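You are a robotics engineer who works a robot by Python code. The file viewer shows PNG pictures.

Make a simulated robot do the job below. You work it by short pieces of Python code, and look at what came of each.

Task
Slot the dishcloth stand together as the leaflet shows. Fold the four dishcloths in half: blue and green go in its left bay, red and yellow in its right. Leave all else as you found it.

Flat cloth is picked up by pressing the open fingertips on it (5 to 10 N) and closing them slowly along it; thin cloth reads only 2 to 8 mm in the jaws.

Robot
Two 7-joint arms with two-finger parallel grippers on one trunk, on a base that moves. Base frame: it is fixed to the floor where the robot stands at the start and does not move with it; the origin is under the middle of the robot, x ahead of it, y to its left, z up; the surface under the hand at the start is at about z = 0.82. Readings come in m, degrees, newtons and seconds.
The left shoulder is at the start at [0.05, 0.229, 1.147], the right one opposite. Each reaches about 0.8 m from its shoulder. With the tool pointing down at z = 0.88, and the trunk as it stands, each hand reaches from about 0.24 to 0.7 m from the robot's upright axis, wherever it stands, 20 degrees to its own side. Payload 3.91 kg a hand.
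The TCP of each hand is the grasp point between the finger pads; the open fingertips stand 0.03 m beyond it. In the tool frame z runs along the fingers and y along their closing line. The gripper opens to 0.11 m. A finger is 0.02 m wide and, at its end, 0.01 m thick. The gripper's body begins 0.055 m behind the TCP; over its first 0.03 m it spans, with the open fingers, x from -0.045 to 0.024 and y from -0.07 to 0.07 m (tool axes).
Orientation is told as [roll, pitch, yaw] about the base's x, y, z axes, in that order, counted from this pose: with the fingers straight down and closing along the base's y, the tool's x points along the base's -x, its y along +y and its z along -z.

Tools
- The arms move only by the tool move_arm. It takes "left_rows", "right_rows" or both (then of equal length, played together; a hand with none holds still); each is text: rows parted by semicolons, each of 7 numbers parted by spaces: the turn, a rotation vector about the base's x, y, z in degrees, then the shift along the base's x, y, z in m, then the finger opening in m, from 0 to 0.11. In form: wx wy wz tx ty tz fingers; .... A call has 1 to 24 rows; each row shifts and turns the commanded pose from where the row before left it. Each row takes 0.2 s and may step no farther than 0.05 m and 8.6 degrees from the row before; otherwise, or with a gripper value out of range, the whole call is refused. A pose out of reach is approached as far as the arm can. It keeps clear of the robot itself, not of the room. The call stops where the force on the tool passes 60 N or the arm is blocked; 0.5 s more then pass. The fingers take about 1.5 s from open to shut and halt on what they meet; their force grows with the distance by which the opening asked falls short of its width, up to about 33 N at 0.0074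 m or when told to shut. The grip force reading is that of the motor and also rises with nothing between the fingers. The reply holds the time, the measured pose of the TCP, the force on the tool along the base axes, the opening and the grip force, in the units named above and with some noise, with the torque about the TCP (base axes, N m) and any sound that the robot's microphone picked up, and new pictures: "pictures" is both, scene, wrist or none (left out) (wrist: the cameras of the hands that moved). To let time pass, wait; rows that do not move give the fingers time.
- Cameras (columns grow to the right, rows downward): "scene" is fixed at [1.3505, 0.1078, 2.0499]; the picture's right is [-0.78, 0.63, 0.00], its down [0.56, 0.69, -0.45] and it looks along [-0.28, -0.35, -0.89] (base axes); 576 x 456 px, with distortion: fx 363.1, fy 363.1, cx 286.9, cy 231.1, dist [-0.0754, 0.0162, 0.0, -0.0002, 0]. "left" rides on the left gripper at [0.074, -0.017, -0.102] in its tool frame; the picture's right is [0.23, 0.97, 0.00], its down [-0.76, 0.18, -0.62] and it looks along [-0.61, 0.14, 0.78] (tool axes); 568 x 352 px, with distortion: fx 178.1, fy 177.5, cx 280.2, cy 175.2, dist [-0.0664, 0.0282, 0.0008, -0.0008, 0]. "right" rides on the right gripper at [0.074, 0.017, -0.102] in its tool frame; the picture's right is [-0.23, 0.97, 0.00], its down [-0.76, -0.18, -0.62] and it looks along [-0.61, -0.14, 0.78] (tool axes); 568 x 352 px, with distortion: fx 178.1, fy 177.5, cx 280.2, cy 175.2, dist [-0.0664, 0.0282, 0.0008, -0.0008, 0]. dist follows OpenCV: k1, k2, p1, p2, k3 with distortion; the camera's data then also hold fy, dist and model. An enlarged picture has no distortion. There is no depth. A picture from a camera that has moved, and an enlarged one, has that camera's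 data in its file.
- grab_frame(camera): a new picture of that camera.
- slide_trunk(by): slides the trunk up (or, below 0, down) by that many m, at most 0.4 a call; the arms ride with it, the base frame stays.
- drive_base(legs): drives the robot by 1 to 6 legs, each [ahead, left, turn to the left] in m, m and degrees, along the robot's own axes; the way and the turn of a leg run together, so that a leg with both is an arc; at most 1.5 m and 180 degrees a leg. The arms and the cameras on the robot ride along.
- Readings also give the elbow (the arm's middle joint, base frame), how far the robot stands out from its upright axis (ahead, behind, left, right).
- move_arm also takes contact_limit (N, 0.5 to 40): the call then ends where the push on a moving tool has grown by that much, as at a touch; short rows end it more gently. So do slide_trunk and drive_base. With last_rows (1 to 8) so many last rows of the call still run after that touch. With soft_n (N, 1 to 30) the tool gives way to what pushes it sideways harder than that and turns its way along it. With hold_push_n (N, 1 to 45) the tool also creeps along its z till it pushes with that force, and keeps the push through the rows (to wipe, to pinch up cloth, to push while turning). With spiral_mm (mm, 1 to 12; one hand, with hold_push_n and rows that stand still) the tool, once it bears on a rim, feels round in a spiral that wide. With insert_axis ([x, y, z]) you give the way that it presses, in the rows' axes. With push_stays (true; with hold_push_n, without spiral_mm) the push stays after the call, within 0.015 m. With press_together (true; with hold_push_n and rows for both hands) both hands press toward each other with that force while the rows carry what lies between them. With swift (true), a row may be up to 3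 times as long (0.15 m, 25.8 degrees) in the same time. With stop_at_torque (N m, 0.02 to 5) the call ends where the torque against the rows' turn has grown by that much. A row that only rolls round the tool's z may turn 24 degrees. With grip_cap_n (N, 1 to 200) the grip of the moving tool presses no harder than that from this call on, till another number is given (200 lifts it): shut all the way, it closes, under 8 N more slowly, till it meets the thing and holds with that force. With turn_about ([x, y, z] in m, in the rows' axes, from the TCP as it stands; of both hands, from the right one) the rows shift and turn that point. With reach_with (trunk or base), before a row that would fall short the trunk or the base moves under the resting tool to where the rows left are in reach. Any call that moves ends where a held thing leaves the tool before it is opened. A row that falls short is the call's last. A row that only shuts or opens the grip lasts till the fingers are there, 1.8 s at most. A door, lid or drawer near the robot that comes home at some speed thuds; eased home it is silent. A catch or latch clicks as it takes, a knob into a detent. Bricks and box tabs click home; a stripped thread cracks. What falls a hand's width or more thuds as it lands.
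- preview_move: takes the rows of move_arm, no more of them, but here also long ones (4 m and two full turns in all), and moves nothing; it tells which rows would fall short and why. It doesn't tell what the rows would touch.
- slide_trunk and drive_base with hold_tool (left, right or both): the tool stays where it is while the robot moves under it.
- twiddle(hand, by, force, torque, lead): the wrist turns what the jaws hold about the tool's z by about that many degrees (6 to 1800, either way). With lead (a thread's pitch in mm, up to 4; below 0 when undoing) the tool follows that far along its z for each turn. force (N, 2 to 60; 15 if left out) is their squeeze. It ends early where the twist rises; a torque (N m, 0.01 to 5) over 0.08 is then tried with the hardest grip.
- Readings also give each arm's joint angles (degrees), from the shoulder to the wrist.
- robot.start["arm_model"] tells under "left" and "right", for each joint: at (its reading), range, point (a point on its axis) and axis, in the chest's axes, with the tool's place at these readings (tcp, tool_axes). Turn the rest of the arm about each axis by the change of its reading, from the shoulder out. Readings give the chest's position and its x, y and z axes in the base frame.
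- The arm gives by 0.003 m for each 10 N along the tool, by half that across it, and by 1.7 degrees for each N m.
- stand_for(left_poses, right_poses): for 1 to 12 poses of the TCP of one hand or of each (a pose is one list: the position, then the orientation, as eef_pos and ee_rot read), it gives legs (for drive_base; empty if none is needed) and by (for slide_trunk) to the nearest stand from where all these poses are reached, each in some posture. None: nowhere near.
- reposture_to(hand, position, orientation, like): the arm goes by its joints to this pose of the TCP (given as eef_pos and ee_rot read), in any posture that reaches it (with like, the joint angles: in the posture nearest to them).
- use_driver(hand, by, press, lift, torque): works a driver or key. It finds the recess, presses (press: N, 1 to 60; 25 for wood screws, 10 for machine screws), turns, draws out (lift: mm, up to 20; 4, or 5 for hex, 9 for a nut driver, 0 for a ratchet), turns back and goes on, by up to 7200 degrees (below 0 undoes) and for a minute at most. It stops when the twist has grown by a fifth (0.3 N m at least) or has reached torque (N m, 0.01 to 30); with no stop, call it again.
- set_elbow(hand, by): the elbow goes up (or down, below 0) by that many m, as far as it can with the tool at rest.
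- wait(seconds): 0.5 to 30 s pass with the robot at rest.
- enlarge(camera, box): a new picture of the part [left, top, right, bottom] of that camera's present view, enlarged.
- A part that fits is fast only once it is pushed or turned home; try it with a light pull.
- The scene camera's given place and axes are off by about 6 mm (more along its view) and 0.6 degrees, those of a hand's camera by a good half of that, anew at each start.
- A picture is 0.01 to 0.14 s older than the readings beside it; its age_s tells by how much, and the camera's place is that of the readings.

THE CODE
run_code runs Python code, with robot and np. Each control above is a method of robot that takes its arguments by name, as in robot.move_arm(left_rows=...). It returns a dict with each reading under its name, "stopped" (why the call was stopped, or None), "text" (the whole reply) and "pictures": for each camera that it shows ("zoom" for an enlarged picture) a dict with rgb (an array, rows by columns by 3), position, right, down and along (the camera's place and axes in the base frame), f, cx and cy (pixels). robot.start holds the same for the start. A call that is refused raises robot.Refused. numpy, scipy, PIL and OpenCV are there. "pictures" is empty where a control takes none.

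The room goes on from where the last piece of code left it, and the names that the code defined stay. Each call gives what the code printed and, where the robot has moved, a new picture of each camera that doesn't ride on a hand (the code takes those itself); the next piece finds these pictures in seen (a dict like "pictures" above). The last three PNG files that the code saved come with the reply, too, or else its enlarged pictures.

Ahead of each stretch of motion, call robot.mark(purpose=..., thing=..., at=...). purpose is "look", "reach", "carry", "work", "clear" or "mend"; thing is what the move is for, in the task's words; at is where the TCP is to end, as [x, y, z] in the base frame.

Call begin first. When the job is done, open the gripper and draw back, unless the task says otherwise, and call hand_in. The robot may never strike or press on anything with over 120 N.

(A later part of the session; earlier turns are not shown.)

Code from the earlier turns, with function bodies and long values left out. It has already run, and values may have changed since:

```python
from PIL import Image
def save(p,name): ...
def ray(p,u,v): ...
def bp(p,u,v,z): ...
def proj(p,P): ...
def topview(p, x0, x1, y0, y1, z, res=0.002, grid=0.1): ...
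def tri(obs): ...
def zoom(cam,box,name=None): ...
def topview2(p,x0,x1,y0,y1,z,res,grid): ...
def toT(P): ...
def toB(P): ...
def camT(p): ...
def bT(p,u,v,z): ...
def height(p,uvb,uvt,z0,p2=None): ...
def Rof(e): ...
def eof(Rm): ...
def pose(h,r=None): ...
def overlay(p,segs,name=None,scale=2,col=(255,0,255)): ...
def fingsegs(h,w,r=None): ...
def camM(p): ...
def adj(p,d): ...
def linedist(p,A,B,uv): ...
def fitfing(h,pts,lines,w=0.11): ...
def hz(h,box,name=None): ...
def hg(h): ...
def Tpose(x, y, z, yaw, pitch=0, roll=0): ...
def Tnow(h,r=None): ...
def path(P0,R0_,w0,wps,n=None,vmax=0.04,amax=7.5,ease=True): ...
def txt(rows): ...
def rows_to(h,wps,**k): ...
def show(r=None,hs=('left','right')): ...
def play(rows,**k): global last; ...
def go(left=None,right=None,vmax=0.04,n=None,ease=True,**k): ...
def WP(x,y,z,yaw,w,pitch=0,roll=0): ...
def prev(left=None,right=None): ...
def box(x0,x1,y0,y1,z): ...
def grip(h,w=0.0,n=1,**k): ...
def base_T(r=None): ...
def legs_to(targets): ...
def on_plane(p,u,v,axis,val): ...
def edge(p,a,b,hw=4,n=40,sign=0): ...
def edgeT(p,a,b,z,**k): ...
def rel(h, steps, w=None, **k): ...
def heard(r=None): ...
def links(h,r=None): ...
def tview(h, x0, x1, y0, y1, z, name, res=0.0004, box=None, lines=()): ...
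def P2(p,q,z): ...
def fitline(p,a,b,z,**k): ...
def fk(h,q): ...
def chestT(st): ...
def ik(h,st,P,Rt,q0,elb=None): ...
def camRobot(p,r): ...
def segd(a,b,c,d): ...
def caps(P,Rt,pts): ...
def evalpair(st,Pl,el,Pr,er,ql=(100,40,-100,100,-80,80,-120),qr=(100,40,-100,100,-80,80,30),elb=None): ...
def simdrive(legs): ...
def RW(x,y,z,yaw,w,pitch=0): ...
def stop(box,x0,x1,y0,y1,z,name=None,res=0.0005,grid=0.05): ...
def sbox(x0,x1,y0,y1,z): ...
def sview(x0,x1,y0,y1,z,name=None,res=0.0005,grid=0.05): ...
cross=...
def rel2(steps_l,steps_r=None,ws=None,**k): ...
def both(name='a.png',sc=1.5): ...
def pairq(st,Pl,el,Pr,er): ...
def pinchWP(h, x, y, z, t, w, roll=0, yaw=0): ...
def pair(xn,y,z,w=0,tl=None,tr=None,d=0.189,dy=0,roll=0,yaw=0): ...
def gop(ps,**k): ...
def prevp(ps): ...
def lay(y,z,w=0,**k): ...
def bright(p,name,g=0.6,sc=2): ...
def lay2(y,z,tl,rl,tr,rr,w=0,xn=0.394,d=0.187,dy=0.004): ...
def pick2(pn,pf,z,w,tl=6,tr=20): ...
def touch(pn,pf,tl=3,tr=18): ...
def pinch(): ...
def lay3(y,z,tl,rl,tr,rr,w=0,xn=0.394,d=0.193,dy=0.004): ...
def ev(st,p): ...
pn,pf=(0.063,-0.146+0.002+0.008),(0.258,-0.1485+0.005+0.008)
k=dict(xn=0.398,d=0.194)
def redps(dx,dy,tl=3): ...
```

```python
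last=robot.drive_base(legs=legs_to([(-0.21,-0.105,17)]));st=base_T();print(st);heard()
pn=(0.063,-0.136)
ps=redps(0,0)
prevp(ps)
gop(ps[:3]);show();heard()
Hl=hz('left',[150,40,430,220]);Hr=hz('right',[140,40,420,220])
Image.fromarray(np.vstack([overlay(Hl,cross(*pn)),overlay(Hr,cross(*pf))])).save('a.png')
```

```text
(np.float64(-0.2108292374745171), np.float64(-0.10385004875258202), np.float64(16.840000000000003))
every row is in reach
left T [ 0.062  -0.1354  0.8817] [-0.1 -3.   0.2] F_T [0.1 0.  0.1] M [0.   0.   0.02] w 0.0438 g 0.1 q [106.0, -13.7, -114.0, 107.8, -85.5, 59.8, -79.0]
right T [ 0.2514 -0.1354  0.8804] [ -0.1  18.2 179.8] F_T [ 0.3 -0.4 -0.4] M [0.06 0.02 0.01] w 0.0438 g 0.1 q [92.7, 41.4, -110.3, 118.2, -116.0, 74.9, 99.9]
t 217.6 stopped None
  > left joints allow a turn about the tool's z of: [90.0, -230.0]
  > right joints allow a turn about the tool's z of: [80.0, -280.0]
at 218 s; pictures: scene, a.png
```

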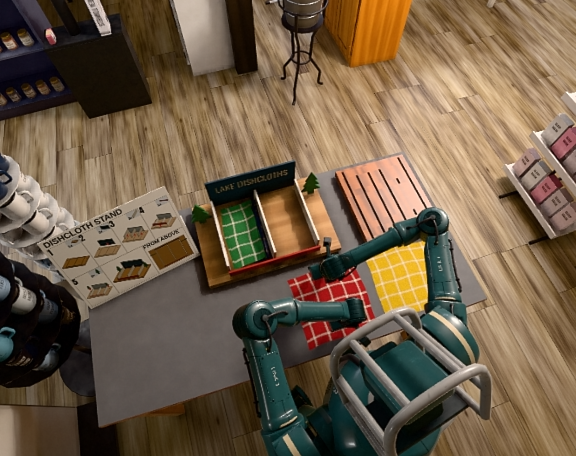

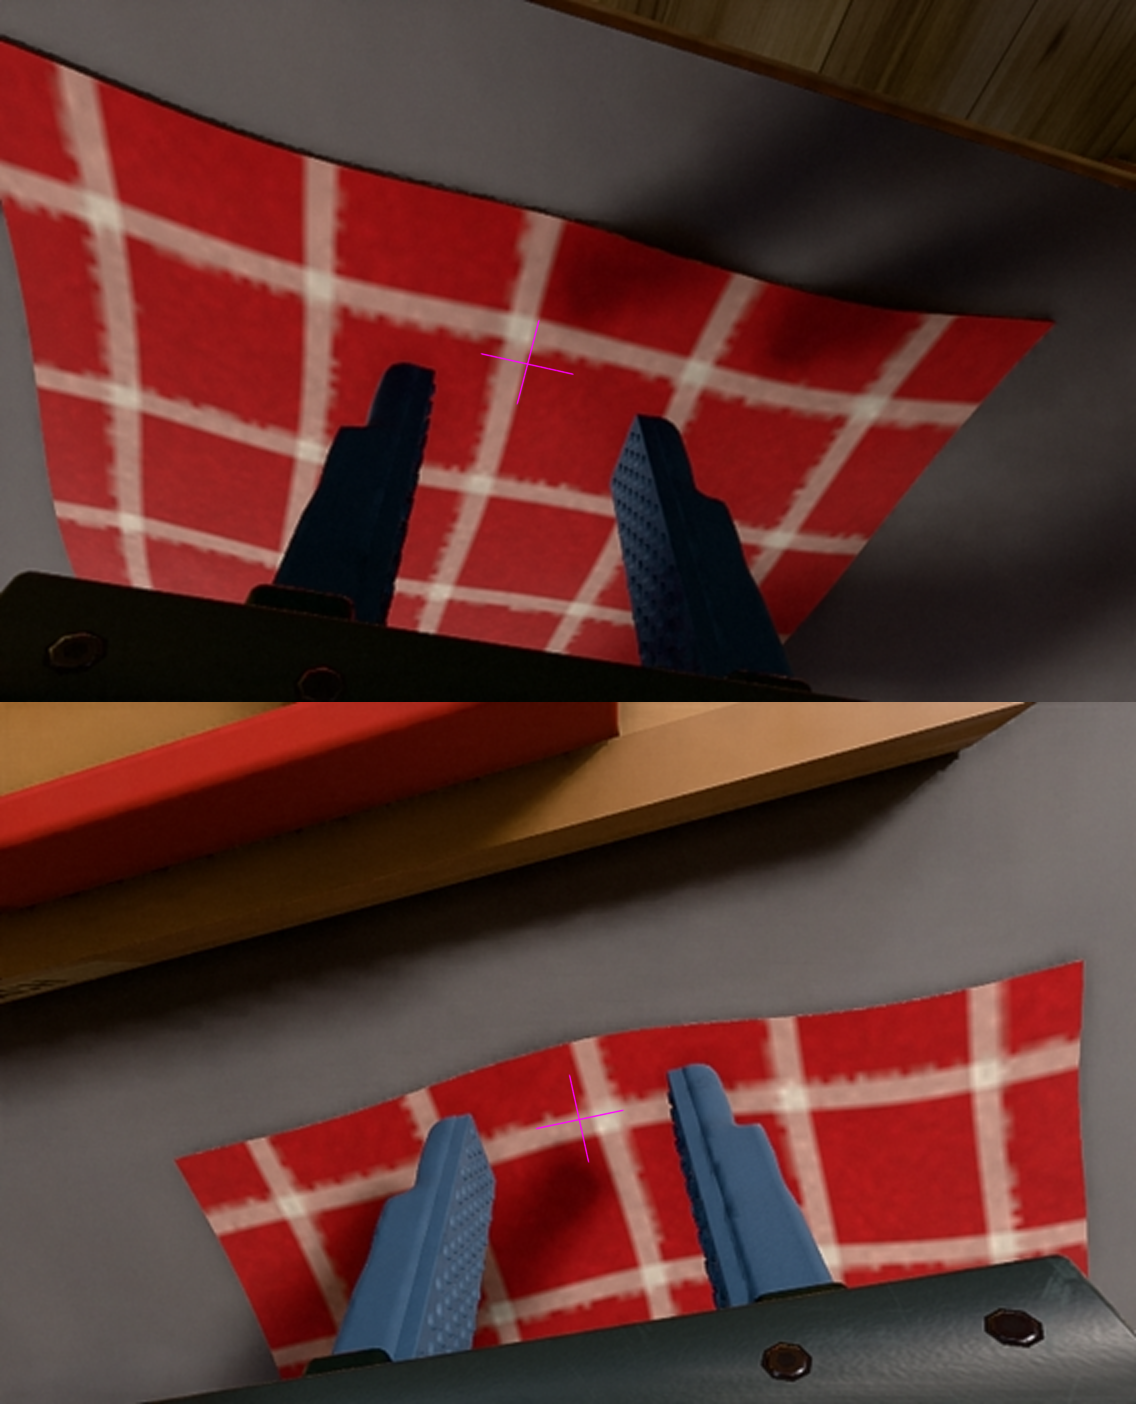

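```python
def pinch():
    ws=[0.045,0.045,0.04,0.035,0.03,0.025,0.02,0.015,0.01,0.0,0.0]
    rel2([(0,0,0)]*len(ws),ws=ws,hold_push_n=7);show();heard()
    a=hz('left',[215,70,355,190]);b=hz('right',[210,80,350,200])
    Image.fromarray(np.vstack([(255*(p['rgb']/255.)**0.7).astype(np.uint8) for p in(a,b)])).resize((852,1053),Image.LANCZOS).save('b.png')
def touch(pn,pf,tl=3,tr=18):
    a=pick2(pn,pf,0.8315,0.045,tl,tr)[0];b=pick2(pn,pf,0.8345,0.045,tl,tr)[1]
    go(left=[a],right=[b],vmax=0.011)
    show()
pn,pf=(0.062,-0.1335),(0.257,-0.135)
touch(pn,pf)
robot.mark(purpose='work',thing='red dishcloth',at=list(toB([0.062,-0.134,0.853])))
pinch()
if min(last['left_width'],last['right_width'])>0.0015:
    rel2([(0,0,0.004),(0.001,0,0.008),(0.003,0,0.016),(0.005,0,0.02),(0.005,0,0.02),(0.003,0,0.012)]);show();heard()
    L1,R9=both()
```

```text
left T [ 0.0608 -0.134   0.8537] [-0.1 -3.  -0.3] F_T [-0.1 -0.   0. ] M [ 0.01 -0.01  0.02] w 0.0438 g 0.0 q [100.6, -13.8, -116.1, 106.7, -91.0, 60.3, -78.1]
right T [ 0.2503 -0.135   0.8554] [   0.3   17.9 -180. ] F_T [ 0.3 -0.6 -0.2] M [0.07 0.04 0.02] w 0.0438 g 0.1 q [89.7, 40.2, -111.6, 116.5, -118.9, 73.5, 100.8]
t 218.8 stopped None
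left T [ 0.0621 -0.1321  0.8513] [ 0.1 -3.2 -0.3] F_T [1.  2.2 6.5] M [0.1  0.02 0.  ] w 0.0027 g 6.5 q [100.4, -13.7, -116.4, 106.5, -91.5, 60.3, -78.1]
right T [ 0.2516 -0.1335  0.8542] [  0.1  17.9 179.9] F_T [-2.  -0.2  8.2] M [0.06 0.09 0.  ] w 0.0039 g 9.7 q [89.2, 40.2, -111.2, 115.9, -119.1, 73.2, 100.3]
t 227.5 stopped None
  > left joints allow a turn about the tool's z of: [90.0, -250.0]
  > right joints allow a turn about the tool's z of: [80.0, -280.0]
left T [ 0.0786 -0.1337  0.9278] [ 0.  -2.8 -0.4] F_T [-0.1 -0.  -0.3] M [-0.01 -0.06  0.  ] w 0.0024 g 5.7 q [106.7, -9.5, -106.5, 106.5, -81.6, 67.6, -84.9]
right T [ 0.2682 -0.1342  0.9309] [   0.3   17.8 -179.9] F_T [ 0.1 -0.5 -0.5] M [0.07 0.06 0.01] w 0.0033 g 6.8 q [97.6, 42.3, -105.8, 116.5, -107.8, 78.9, 93.9]
t 229.9 stopped None
  > left joints allow a turn about the tool's z of: [80.0, -240.0]
  > right joints allow a turn about the tool's z of: [80.0, -270.0]
at 230 s; pictures: scene, b.png, a.png
```

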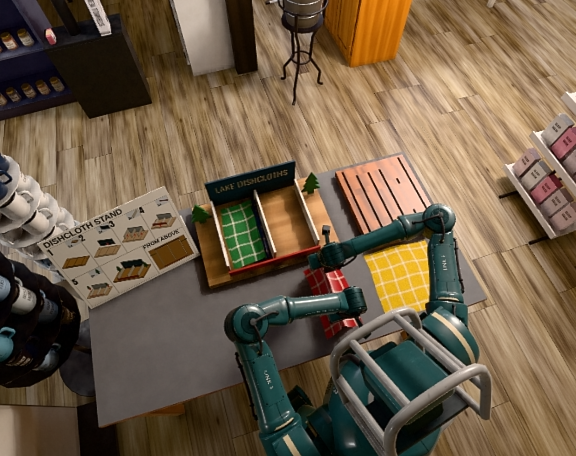

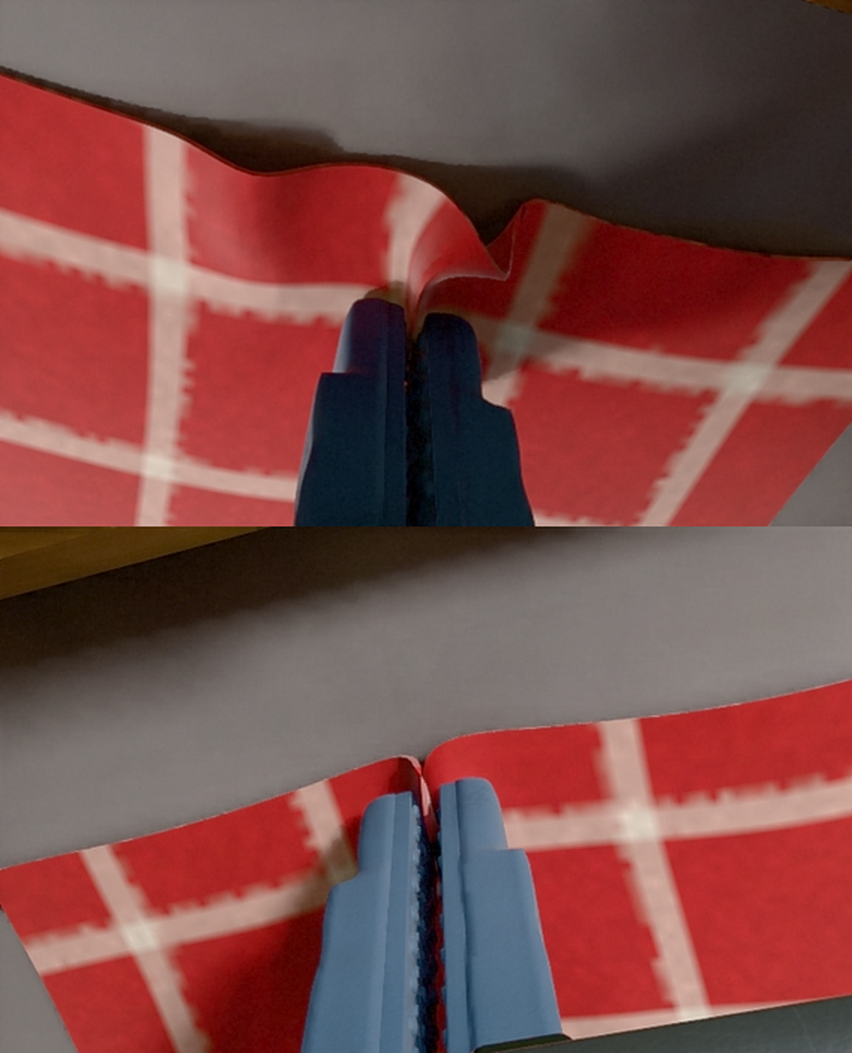

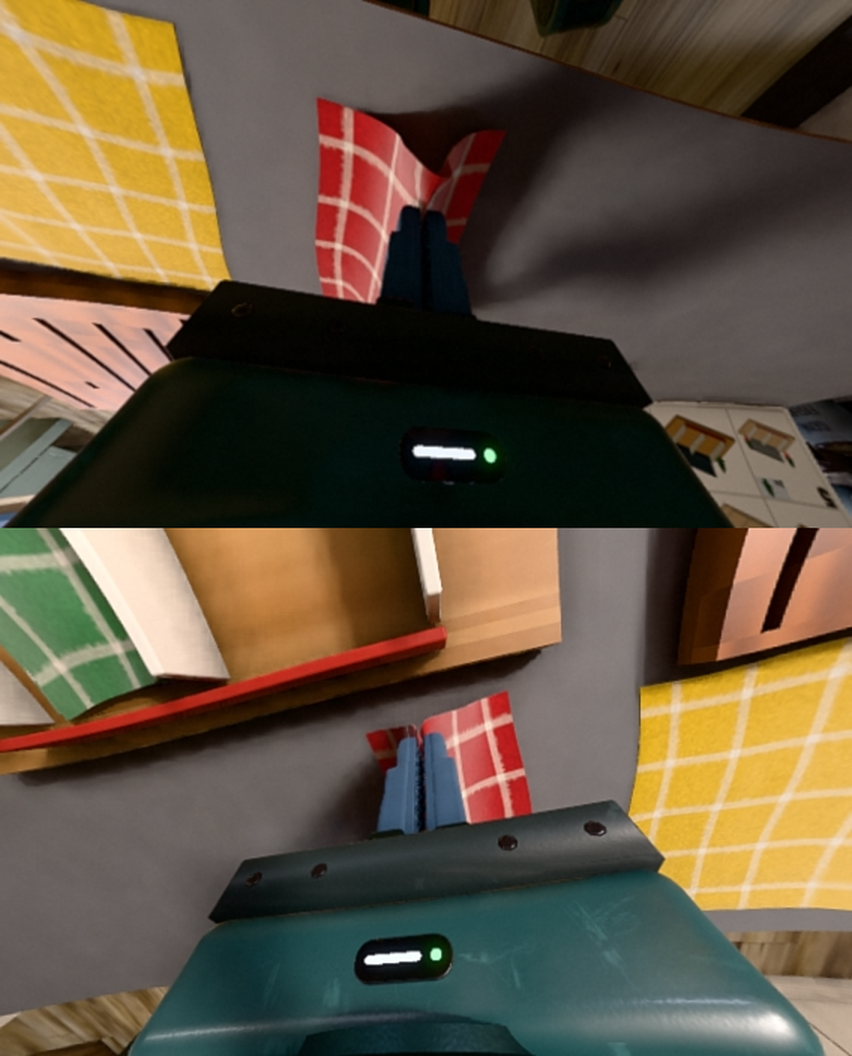

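```python
robot.mark(purpose='carry',thing='red dishcloth',at=list(toB([0.395,-0.04,1.03])))
ps=[pick2((0.10,-0.13),(0.294,-0.131),0.985,0,3,18),pick2((0.15,-0.10),(0.345,-0.10),1.04,0,3,19)]
prevp(ps)
gop(ps,vmax=0.028,grip_cap_n=30);show();heard()
Hl=hz('left',[200,40,400,200]);bright(Hl,'a.png',0.7)
Hr=hz('right',[180,60,380,220]);bright(Hr,'b.png',0.7)
Zc=zoom('scene',[280,220,380,350]);bright(Zc,'c.png',0.7)
```

```text
every row is in reach
left T [ 0.149  -0.1003  1.0623] [ 0.1 -3.  -0.4] F_T [ 0.5 -0.1  0. ] M [-0.01 -0.04  0.01] w 0.0024 g 5.7 q [114.8, -0.9, -94.6, 94.2, -68.4, 83.0, -104.1]
right T [ 0.3379 -0.1007  1.061 ] [ -0.2  19.1 179.5] F_T [-0.3 -0.4 -0.3] M [0.05 0.05 0.01] w 0.0033 g 6.9 q [108.1, 34.7, -97.4, 96.5, -93.6, 87.3, 78.6]
t 231.9 stopped None
  > left joints allow a turn about the tool's z of: [70.0, -260.0]
  > right joints allow a turn about the tool's z of: [90.0, -250.0]
at 233 s; pictures: scene, a.png, b.png, c.png
```

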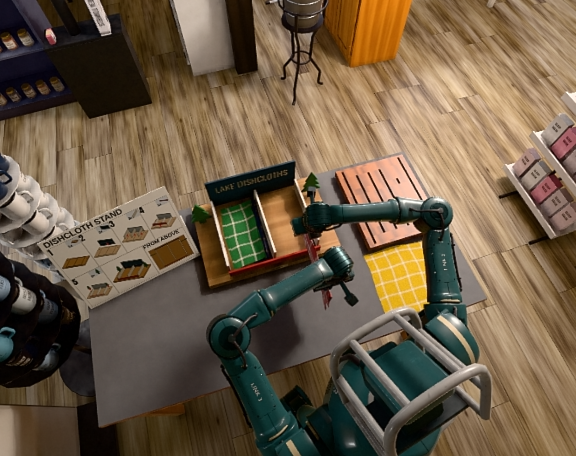

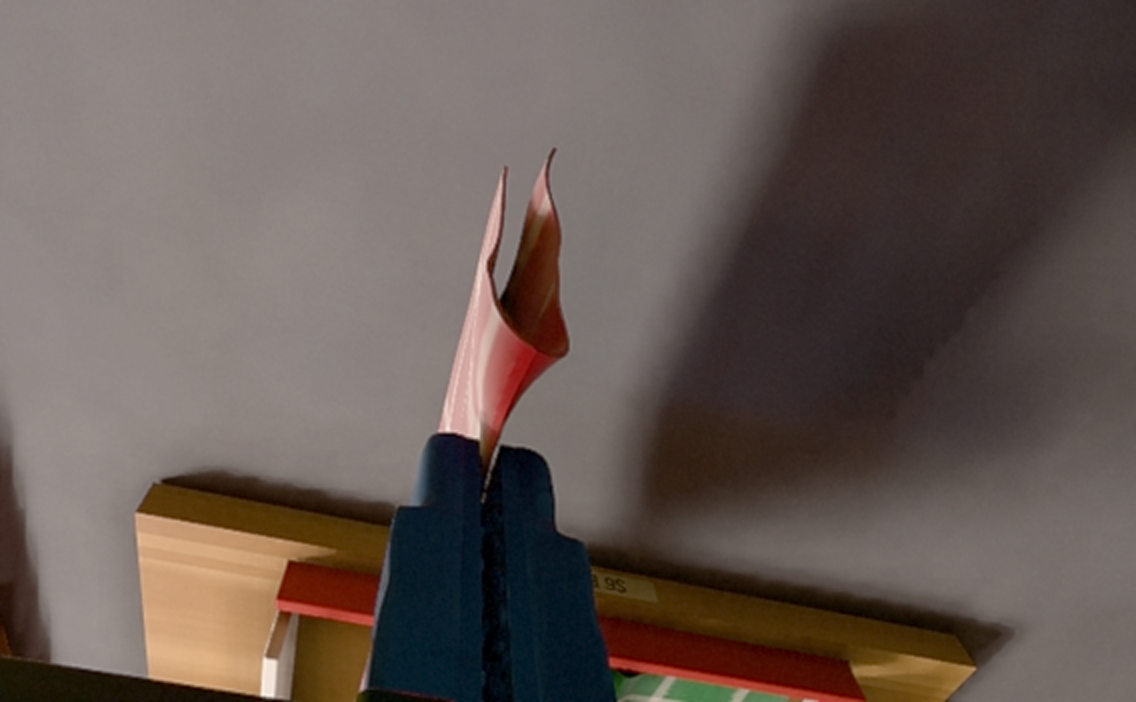

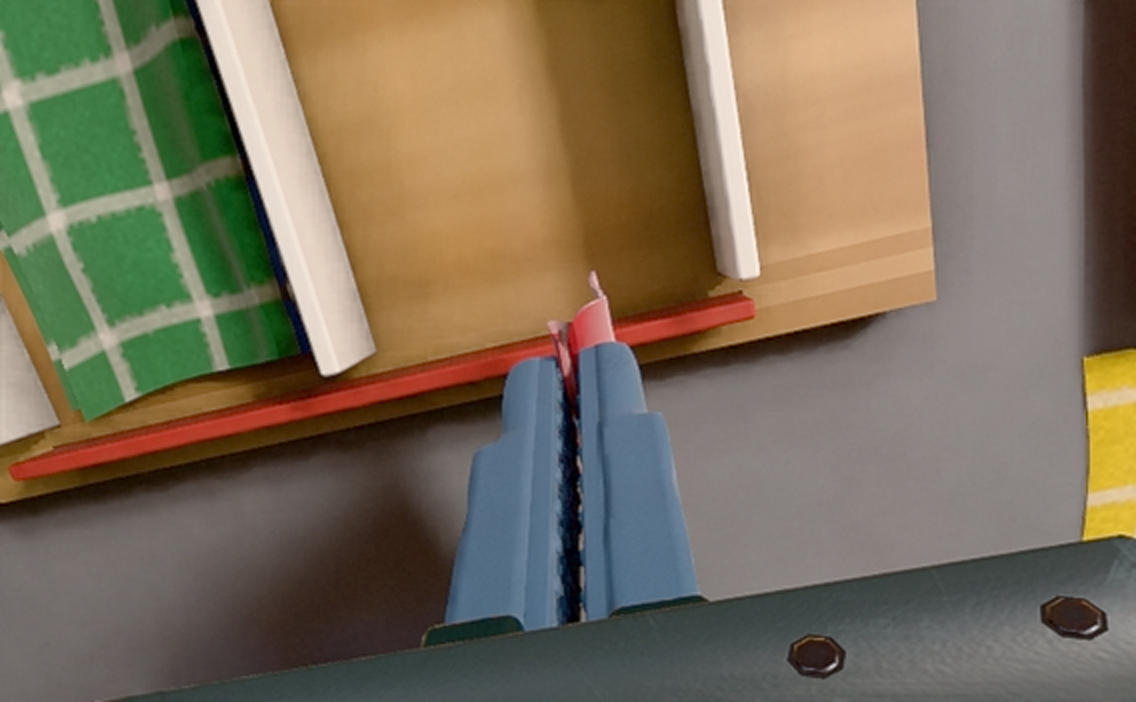

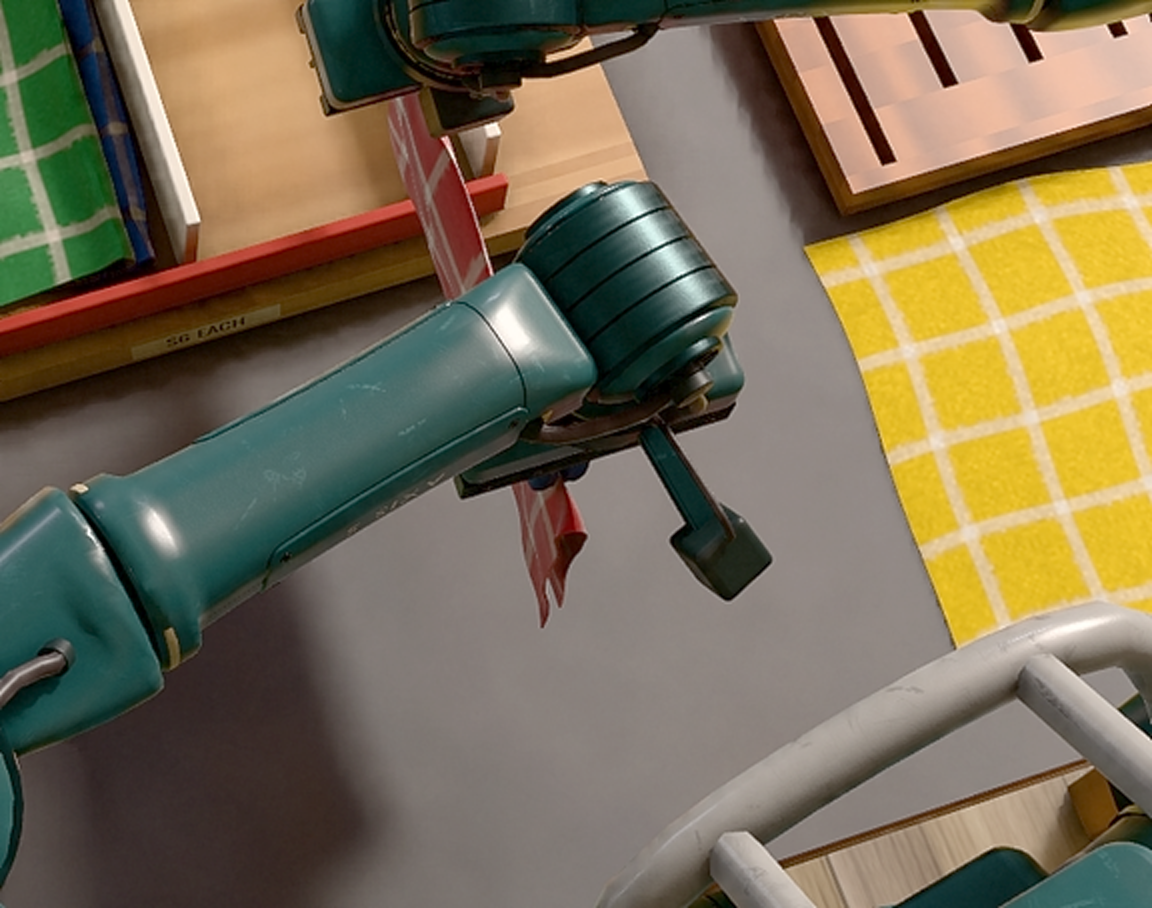

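```python
print([ (toT(t[0]),t[1]) for t in(tri([(Hl,506/2,167/2),(Zc,561/2,607/2)]),tri([(Hl,555/2,149/2),(Zc,543/2,628/2)]))])
last=robot.drive_base(legs=legs_to([(-0.163,-0.088,17)]));st=base_T();print(st);heard()
k=dict(xn=0.398,d=0.192)
ps=[lay3(-0.055,1.04,5,-14,23,8,xn=0.345,d=0.193),lay3(-0.042,1.012,5,-20,25,11,**k)]
dn=[lay3(-0.018,0.998,5,-20,26,13,**k),lay3(0.005,0.984,5,-20,27,16,**k),lay3(0.005,0.964,5,-20,27,16,**k),lay3(-0.013,0.955,5,-20,27,12,**k),lay3(-0.038,0.94,5,-20,27,7,**k)]
dn2=[lay3(-0.068,0.912,6,-20,27,0,**k),lay3(-0.095,0.884,8,-19,27,-7,**k),lay3(-0.108,0.872,10,-18,28,-11,**k)]
prevp(ps+dn+dn2)
gop(ps,vmax=0.028);show();heard()
Hl=hz('left',[200,40,400,200]);bright(Hl,'a.png',0.7)
Hr=hz('right',[180,60,380,220]);bright(Hr,'b.png',0.7)
Zc=zoom('scene',[235,165,335,285]);bright(Zc,'c.png',0.7)
```

```text
[(array([ 0.1137, -0.1022,  0.952 ]), [0.0016, 0.0016]), (array([ 0.1072, -0.0915,  0.9521]), [0.0016, 0.0016])]
(np.float64(-0.16146105178074072), np.float64(-0.09058685753384405), np.float64(16.939999999999998))
every row is in reach
left T [ 0.3956 -0.0348  1.0328] [-19.9  -4.5   1.8] F_T [-0.2 -0.4 -0.5] M [ 0.02 -0.05  0.03] w 0.0024 g 5.8 q [97.5, -5.0, -90.8, 47.6, -70.2, 78.4, -144.2]
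right T [ 0.5804 -0.0413  1.0321] [-12.   24.4 175.2] F_T [-0.2 -0.7 -0.3] M [0.08 0.01 0.03] w 0.0033 g 6.8 q [96.0, 13.2, -92.6, 36.8, -94.3, 68.3, 44.2]
t 237.2 stopped None
  > left joints allow a turn about the tool's z of: [30.0, -330.0]
  > right joints allow a turn about the tool's z of: [120.0, -210.0]
at 238 s; pictures: scene, a.png, b.png, c.png
```

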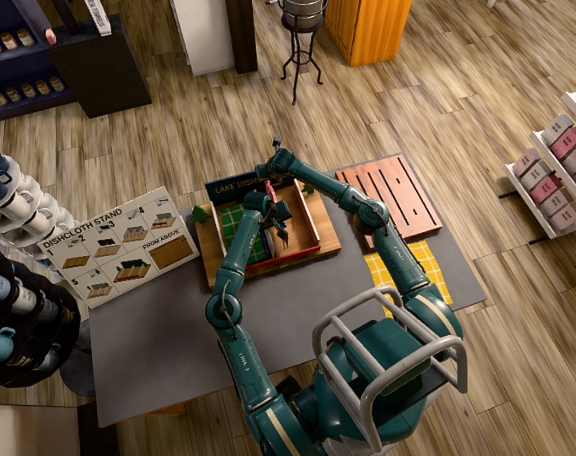

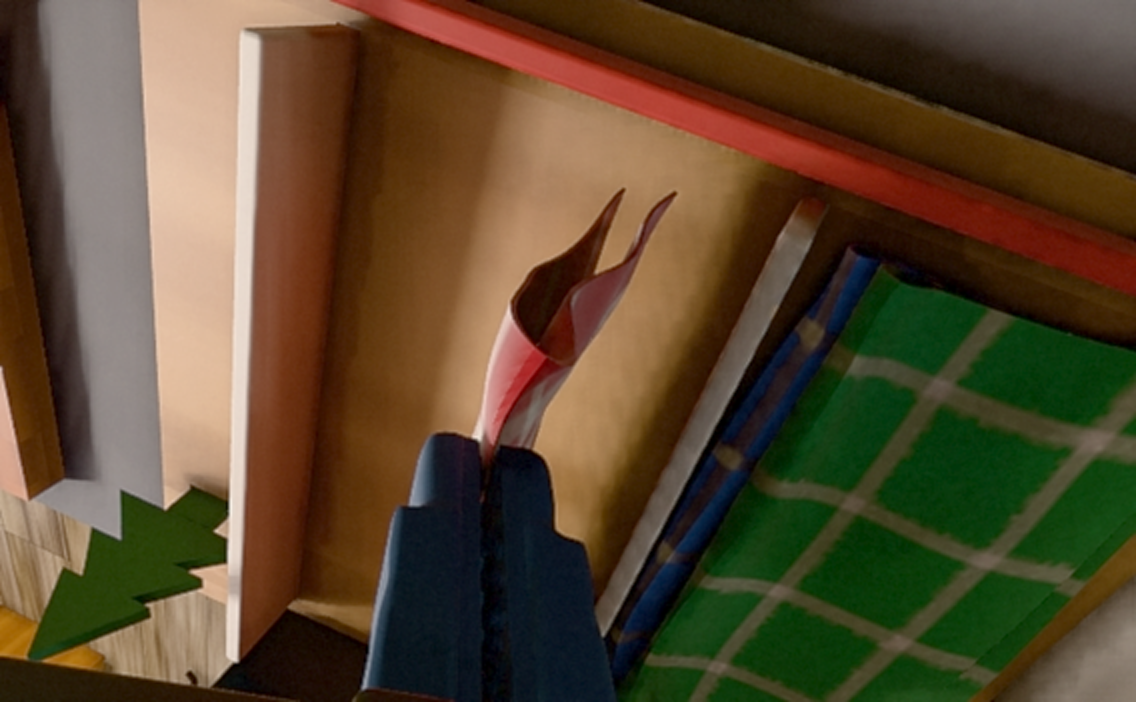

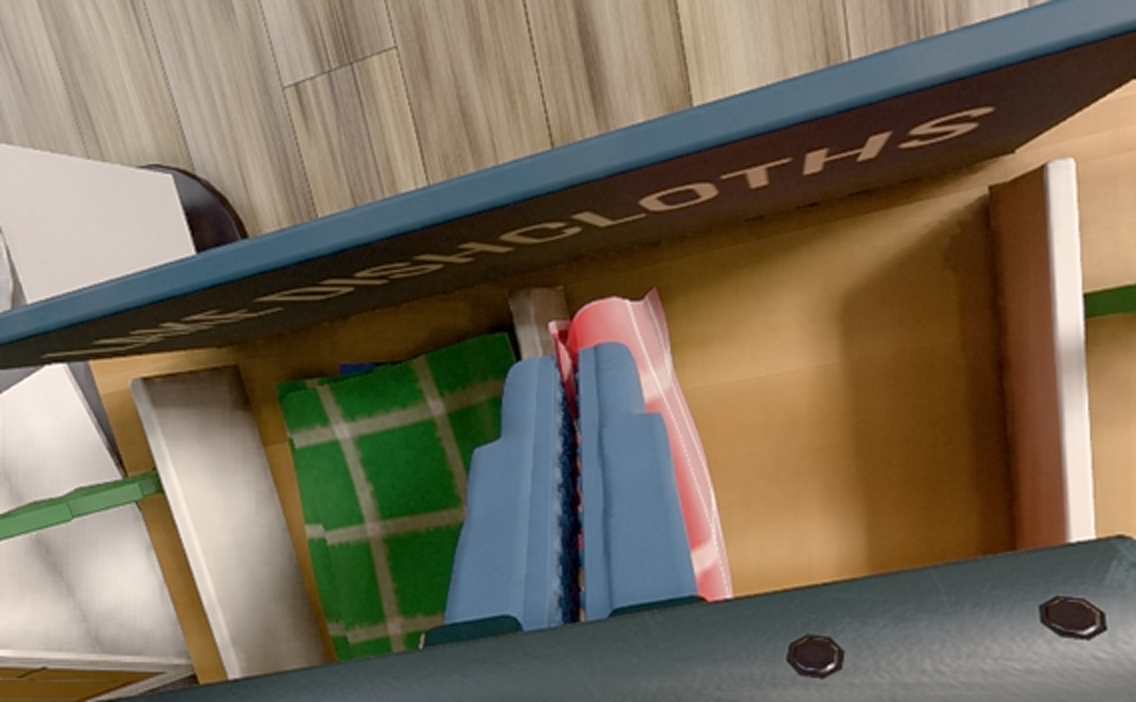

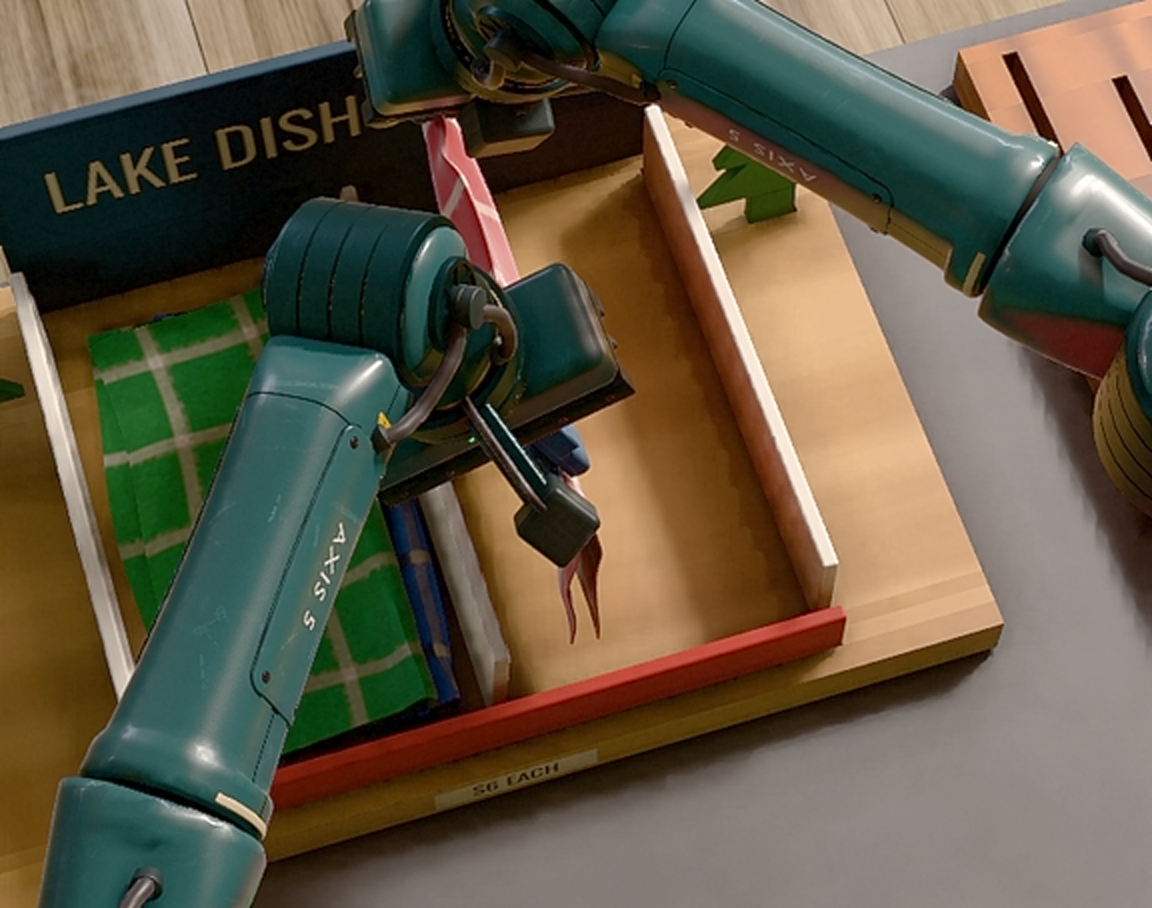

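```python
print([ (toT(t[0]),t[1]) for t in(tri([(Hl,624/2,188/2),(Zc,598/2,639/2)]),tri([(Hl,677/2,192/2),(Zc,572/2,645/2)]))])
print('M div foot',bT(Hr,565/2,287/2,0.848),'R div top',bT(Hr,1047/2,163/2,0.905),'left frame: M top',bT(Hl,786/2,236/2,0.905))
robot.mark(purpose='work',thing='red dishcloth',at=list(toB([0.395,-0.10,0.893])))
k=dict(xn=0.398,d=0.193)
dn=[lay3(-0.018,0.998,5,-20,26,13,**k),lay3(0.006,0.984,5,-20,27,16,**k),lay3(0.006,0.964,5,-20,27,16,**k),lay3(-0.013,0.955,5,-20,27,12,**k),lay3(-0.038,0.94,5,-20,27,7,**k)]
gop(dn,vmax=0.012);show();heard()
Hl=hz('left',[200,40,400,200]);bright(Hl,'a.png',0.7)
Hr=hz('right',[200,80,380,220]);bright(Hr,'b.png',0.7)
Zc=zoom('scene',[245,175,335,275]);bright(Zc,'c.png',0.7)
```

```text
[(array([ 0.3693, -0.0521,  0.88  ]), [0.0006, 0.0006]), (array([ 0.36  , -0.0359,  0.9046]), [0.0013, 0.0013])]
M div foot [0.6227 0.0053 0.848 ] R div top [ 0.6219 -0.1499  0.905 ] left frame: M top [ 0.361  -0.0044  0.905 ]
left T [ 0.3963 -0.0299  0.9606] [-20.5  -4.9   1.9] F_T [ 0.4  0.1 -0.1] M [-0.01 -0.04  0.  ] w 0.0024 g 5.5 q [91.2, -3.2, -95.0, 50.4, -72.1, 70.7, -145.3]
right T [ 0.5811 -0.0373  0.9595] [ -8.1  26.8 176.3] F_T [-0.2 -0.3 -0.5] M [0.05 0.04 0.02] w 0.0033 g 6.7 q [90.1, 11.8, -96.7, 37.7, -99.4, 61.9, 48.7]
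t 240.8 stopped None
  > left joints allow a turn about the tool's z of: [20.0, -340.0]
  > right joints allow a turn about the tool's z of: [120.0, -220.0]
at 241 s; pictures: scene, a.png, b.png, c.png
```

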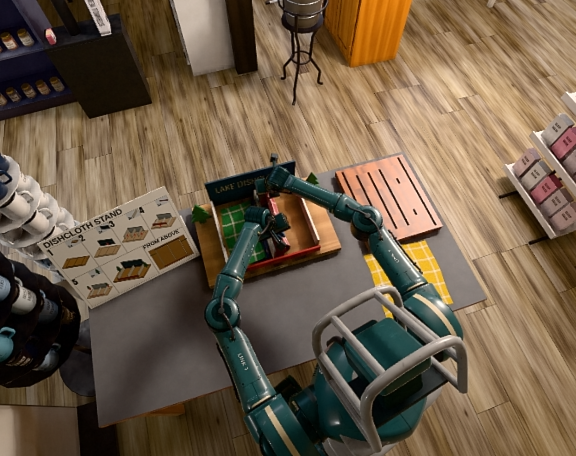

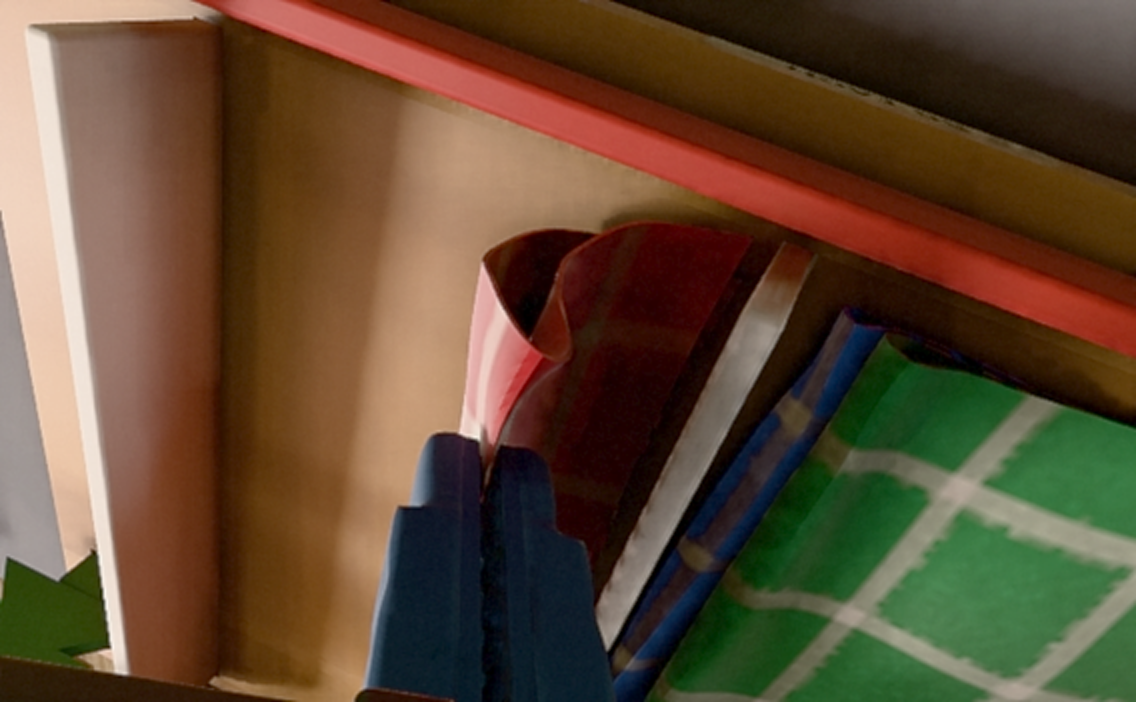

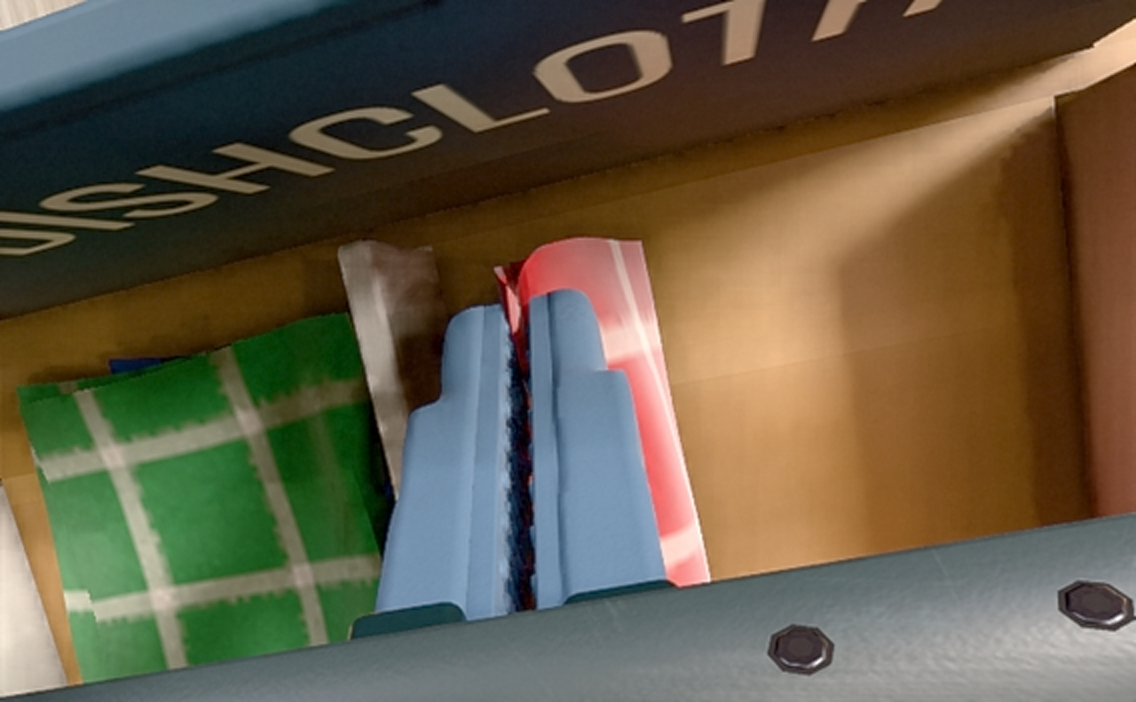

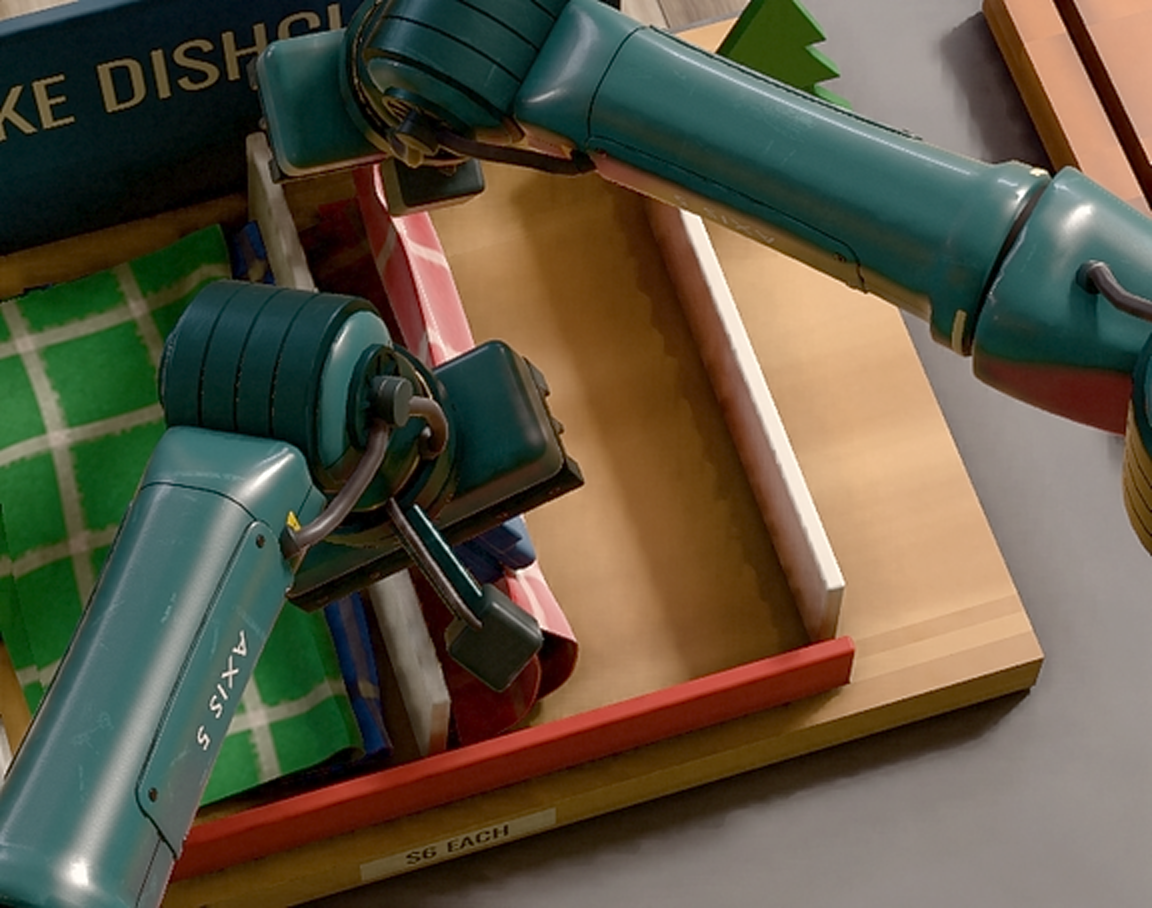

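```python
dn2=[lay3(-0.068,0.911,6,-20,27,0,**k),lay3(-0.095,0.884,8,-19,27,-7,**k),lay3(-0.11,0.872,10,-18,28,-11,**k)]
prevp(dn2)
gop(dn2,vmax=0.012);show();heard()
Hl=hz('left',[200,40,440,220]);bright(Hl,'a.png',0.7)
Hr=hz('right',[150,80,420,220]);bright(Hr,'b.png',0.7)
Zc=zoom('scene',[245,165,345,275]);bright(Zc,'c.png',0.7)
```

```text
every row is in reach
left T [ 0.3937 -0.1035  0.8939] [-17.9  -9.4   2.8] F_T [ 0.3 -0.3 -0.1] M [ 0.03 -0.05  0.05] w 0.0024 g 5.8 q [85.6, -14.2, -100.6, 45.2, -79.3, 61.1, -138.5]
right T [ 0.5809 -0.1019  0.8911] [  12.5   27.5 -174.2] F_T [ 0.1 -0.4 -0.3] M [0.05 0.09 0.  ] w 0.0033 g 6.2 q [86.1, 12.3, -106.1, 38.0, -108.1, 64.4, 49.2]
t 243.1 stopped None
  > left joints allow a turn about the tool's z of: [30.0, -100.0]
  > right joints allow a turn about the tool's z of: [120.0, -220.0]
at 243 s; pictures: scene, a.png, b.png, c.png
```

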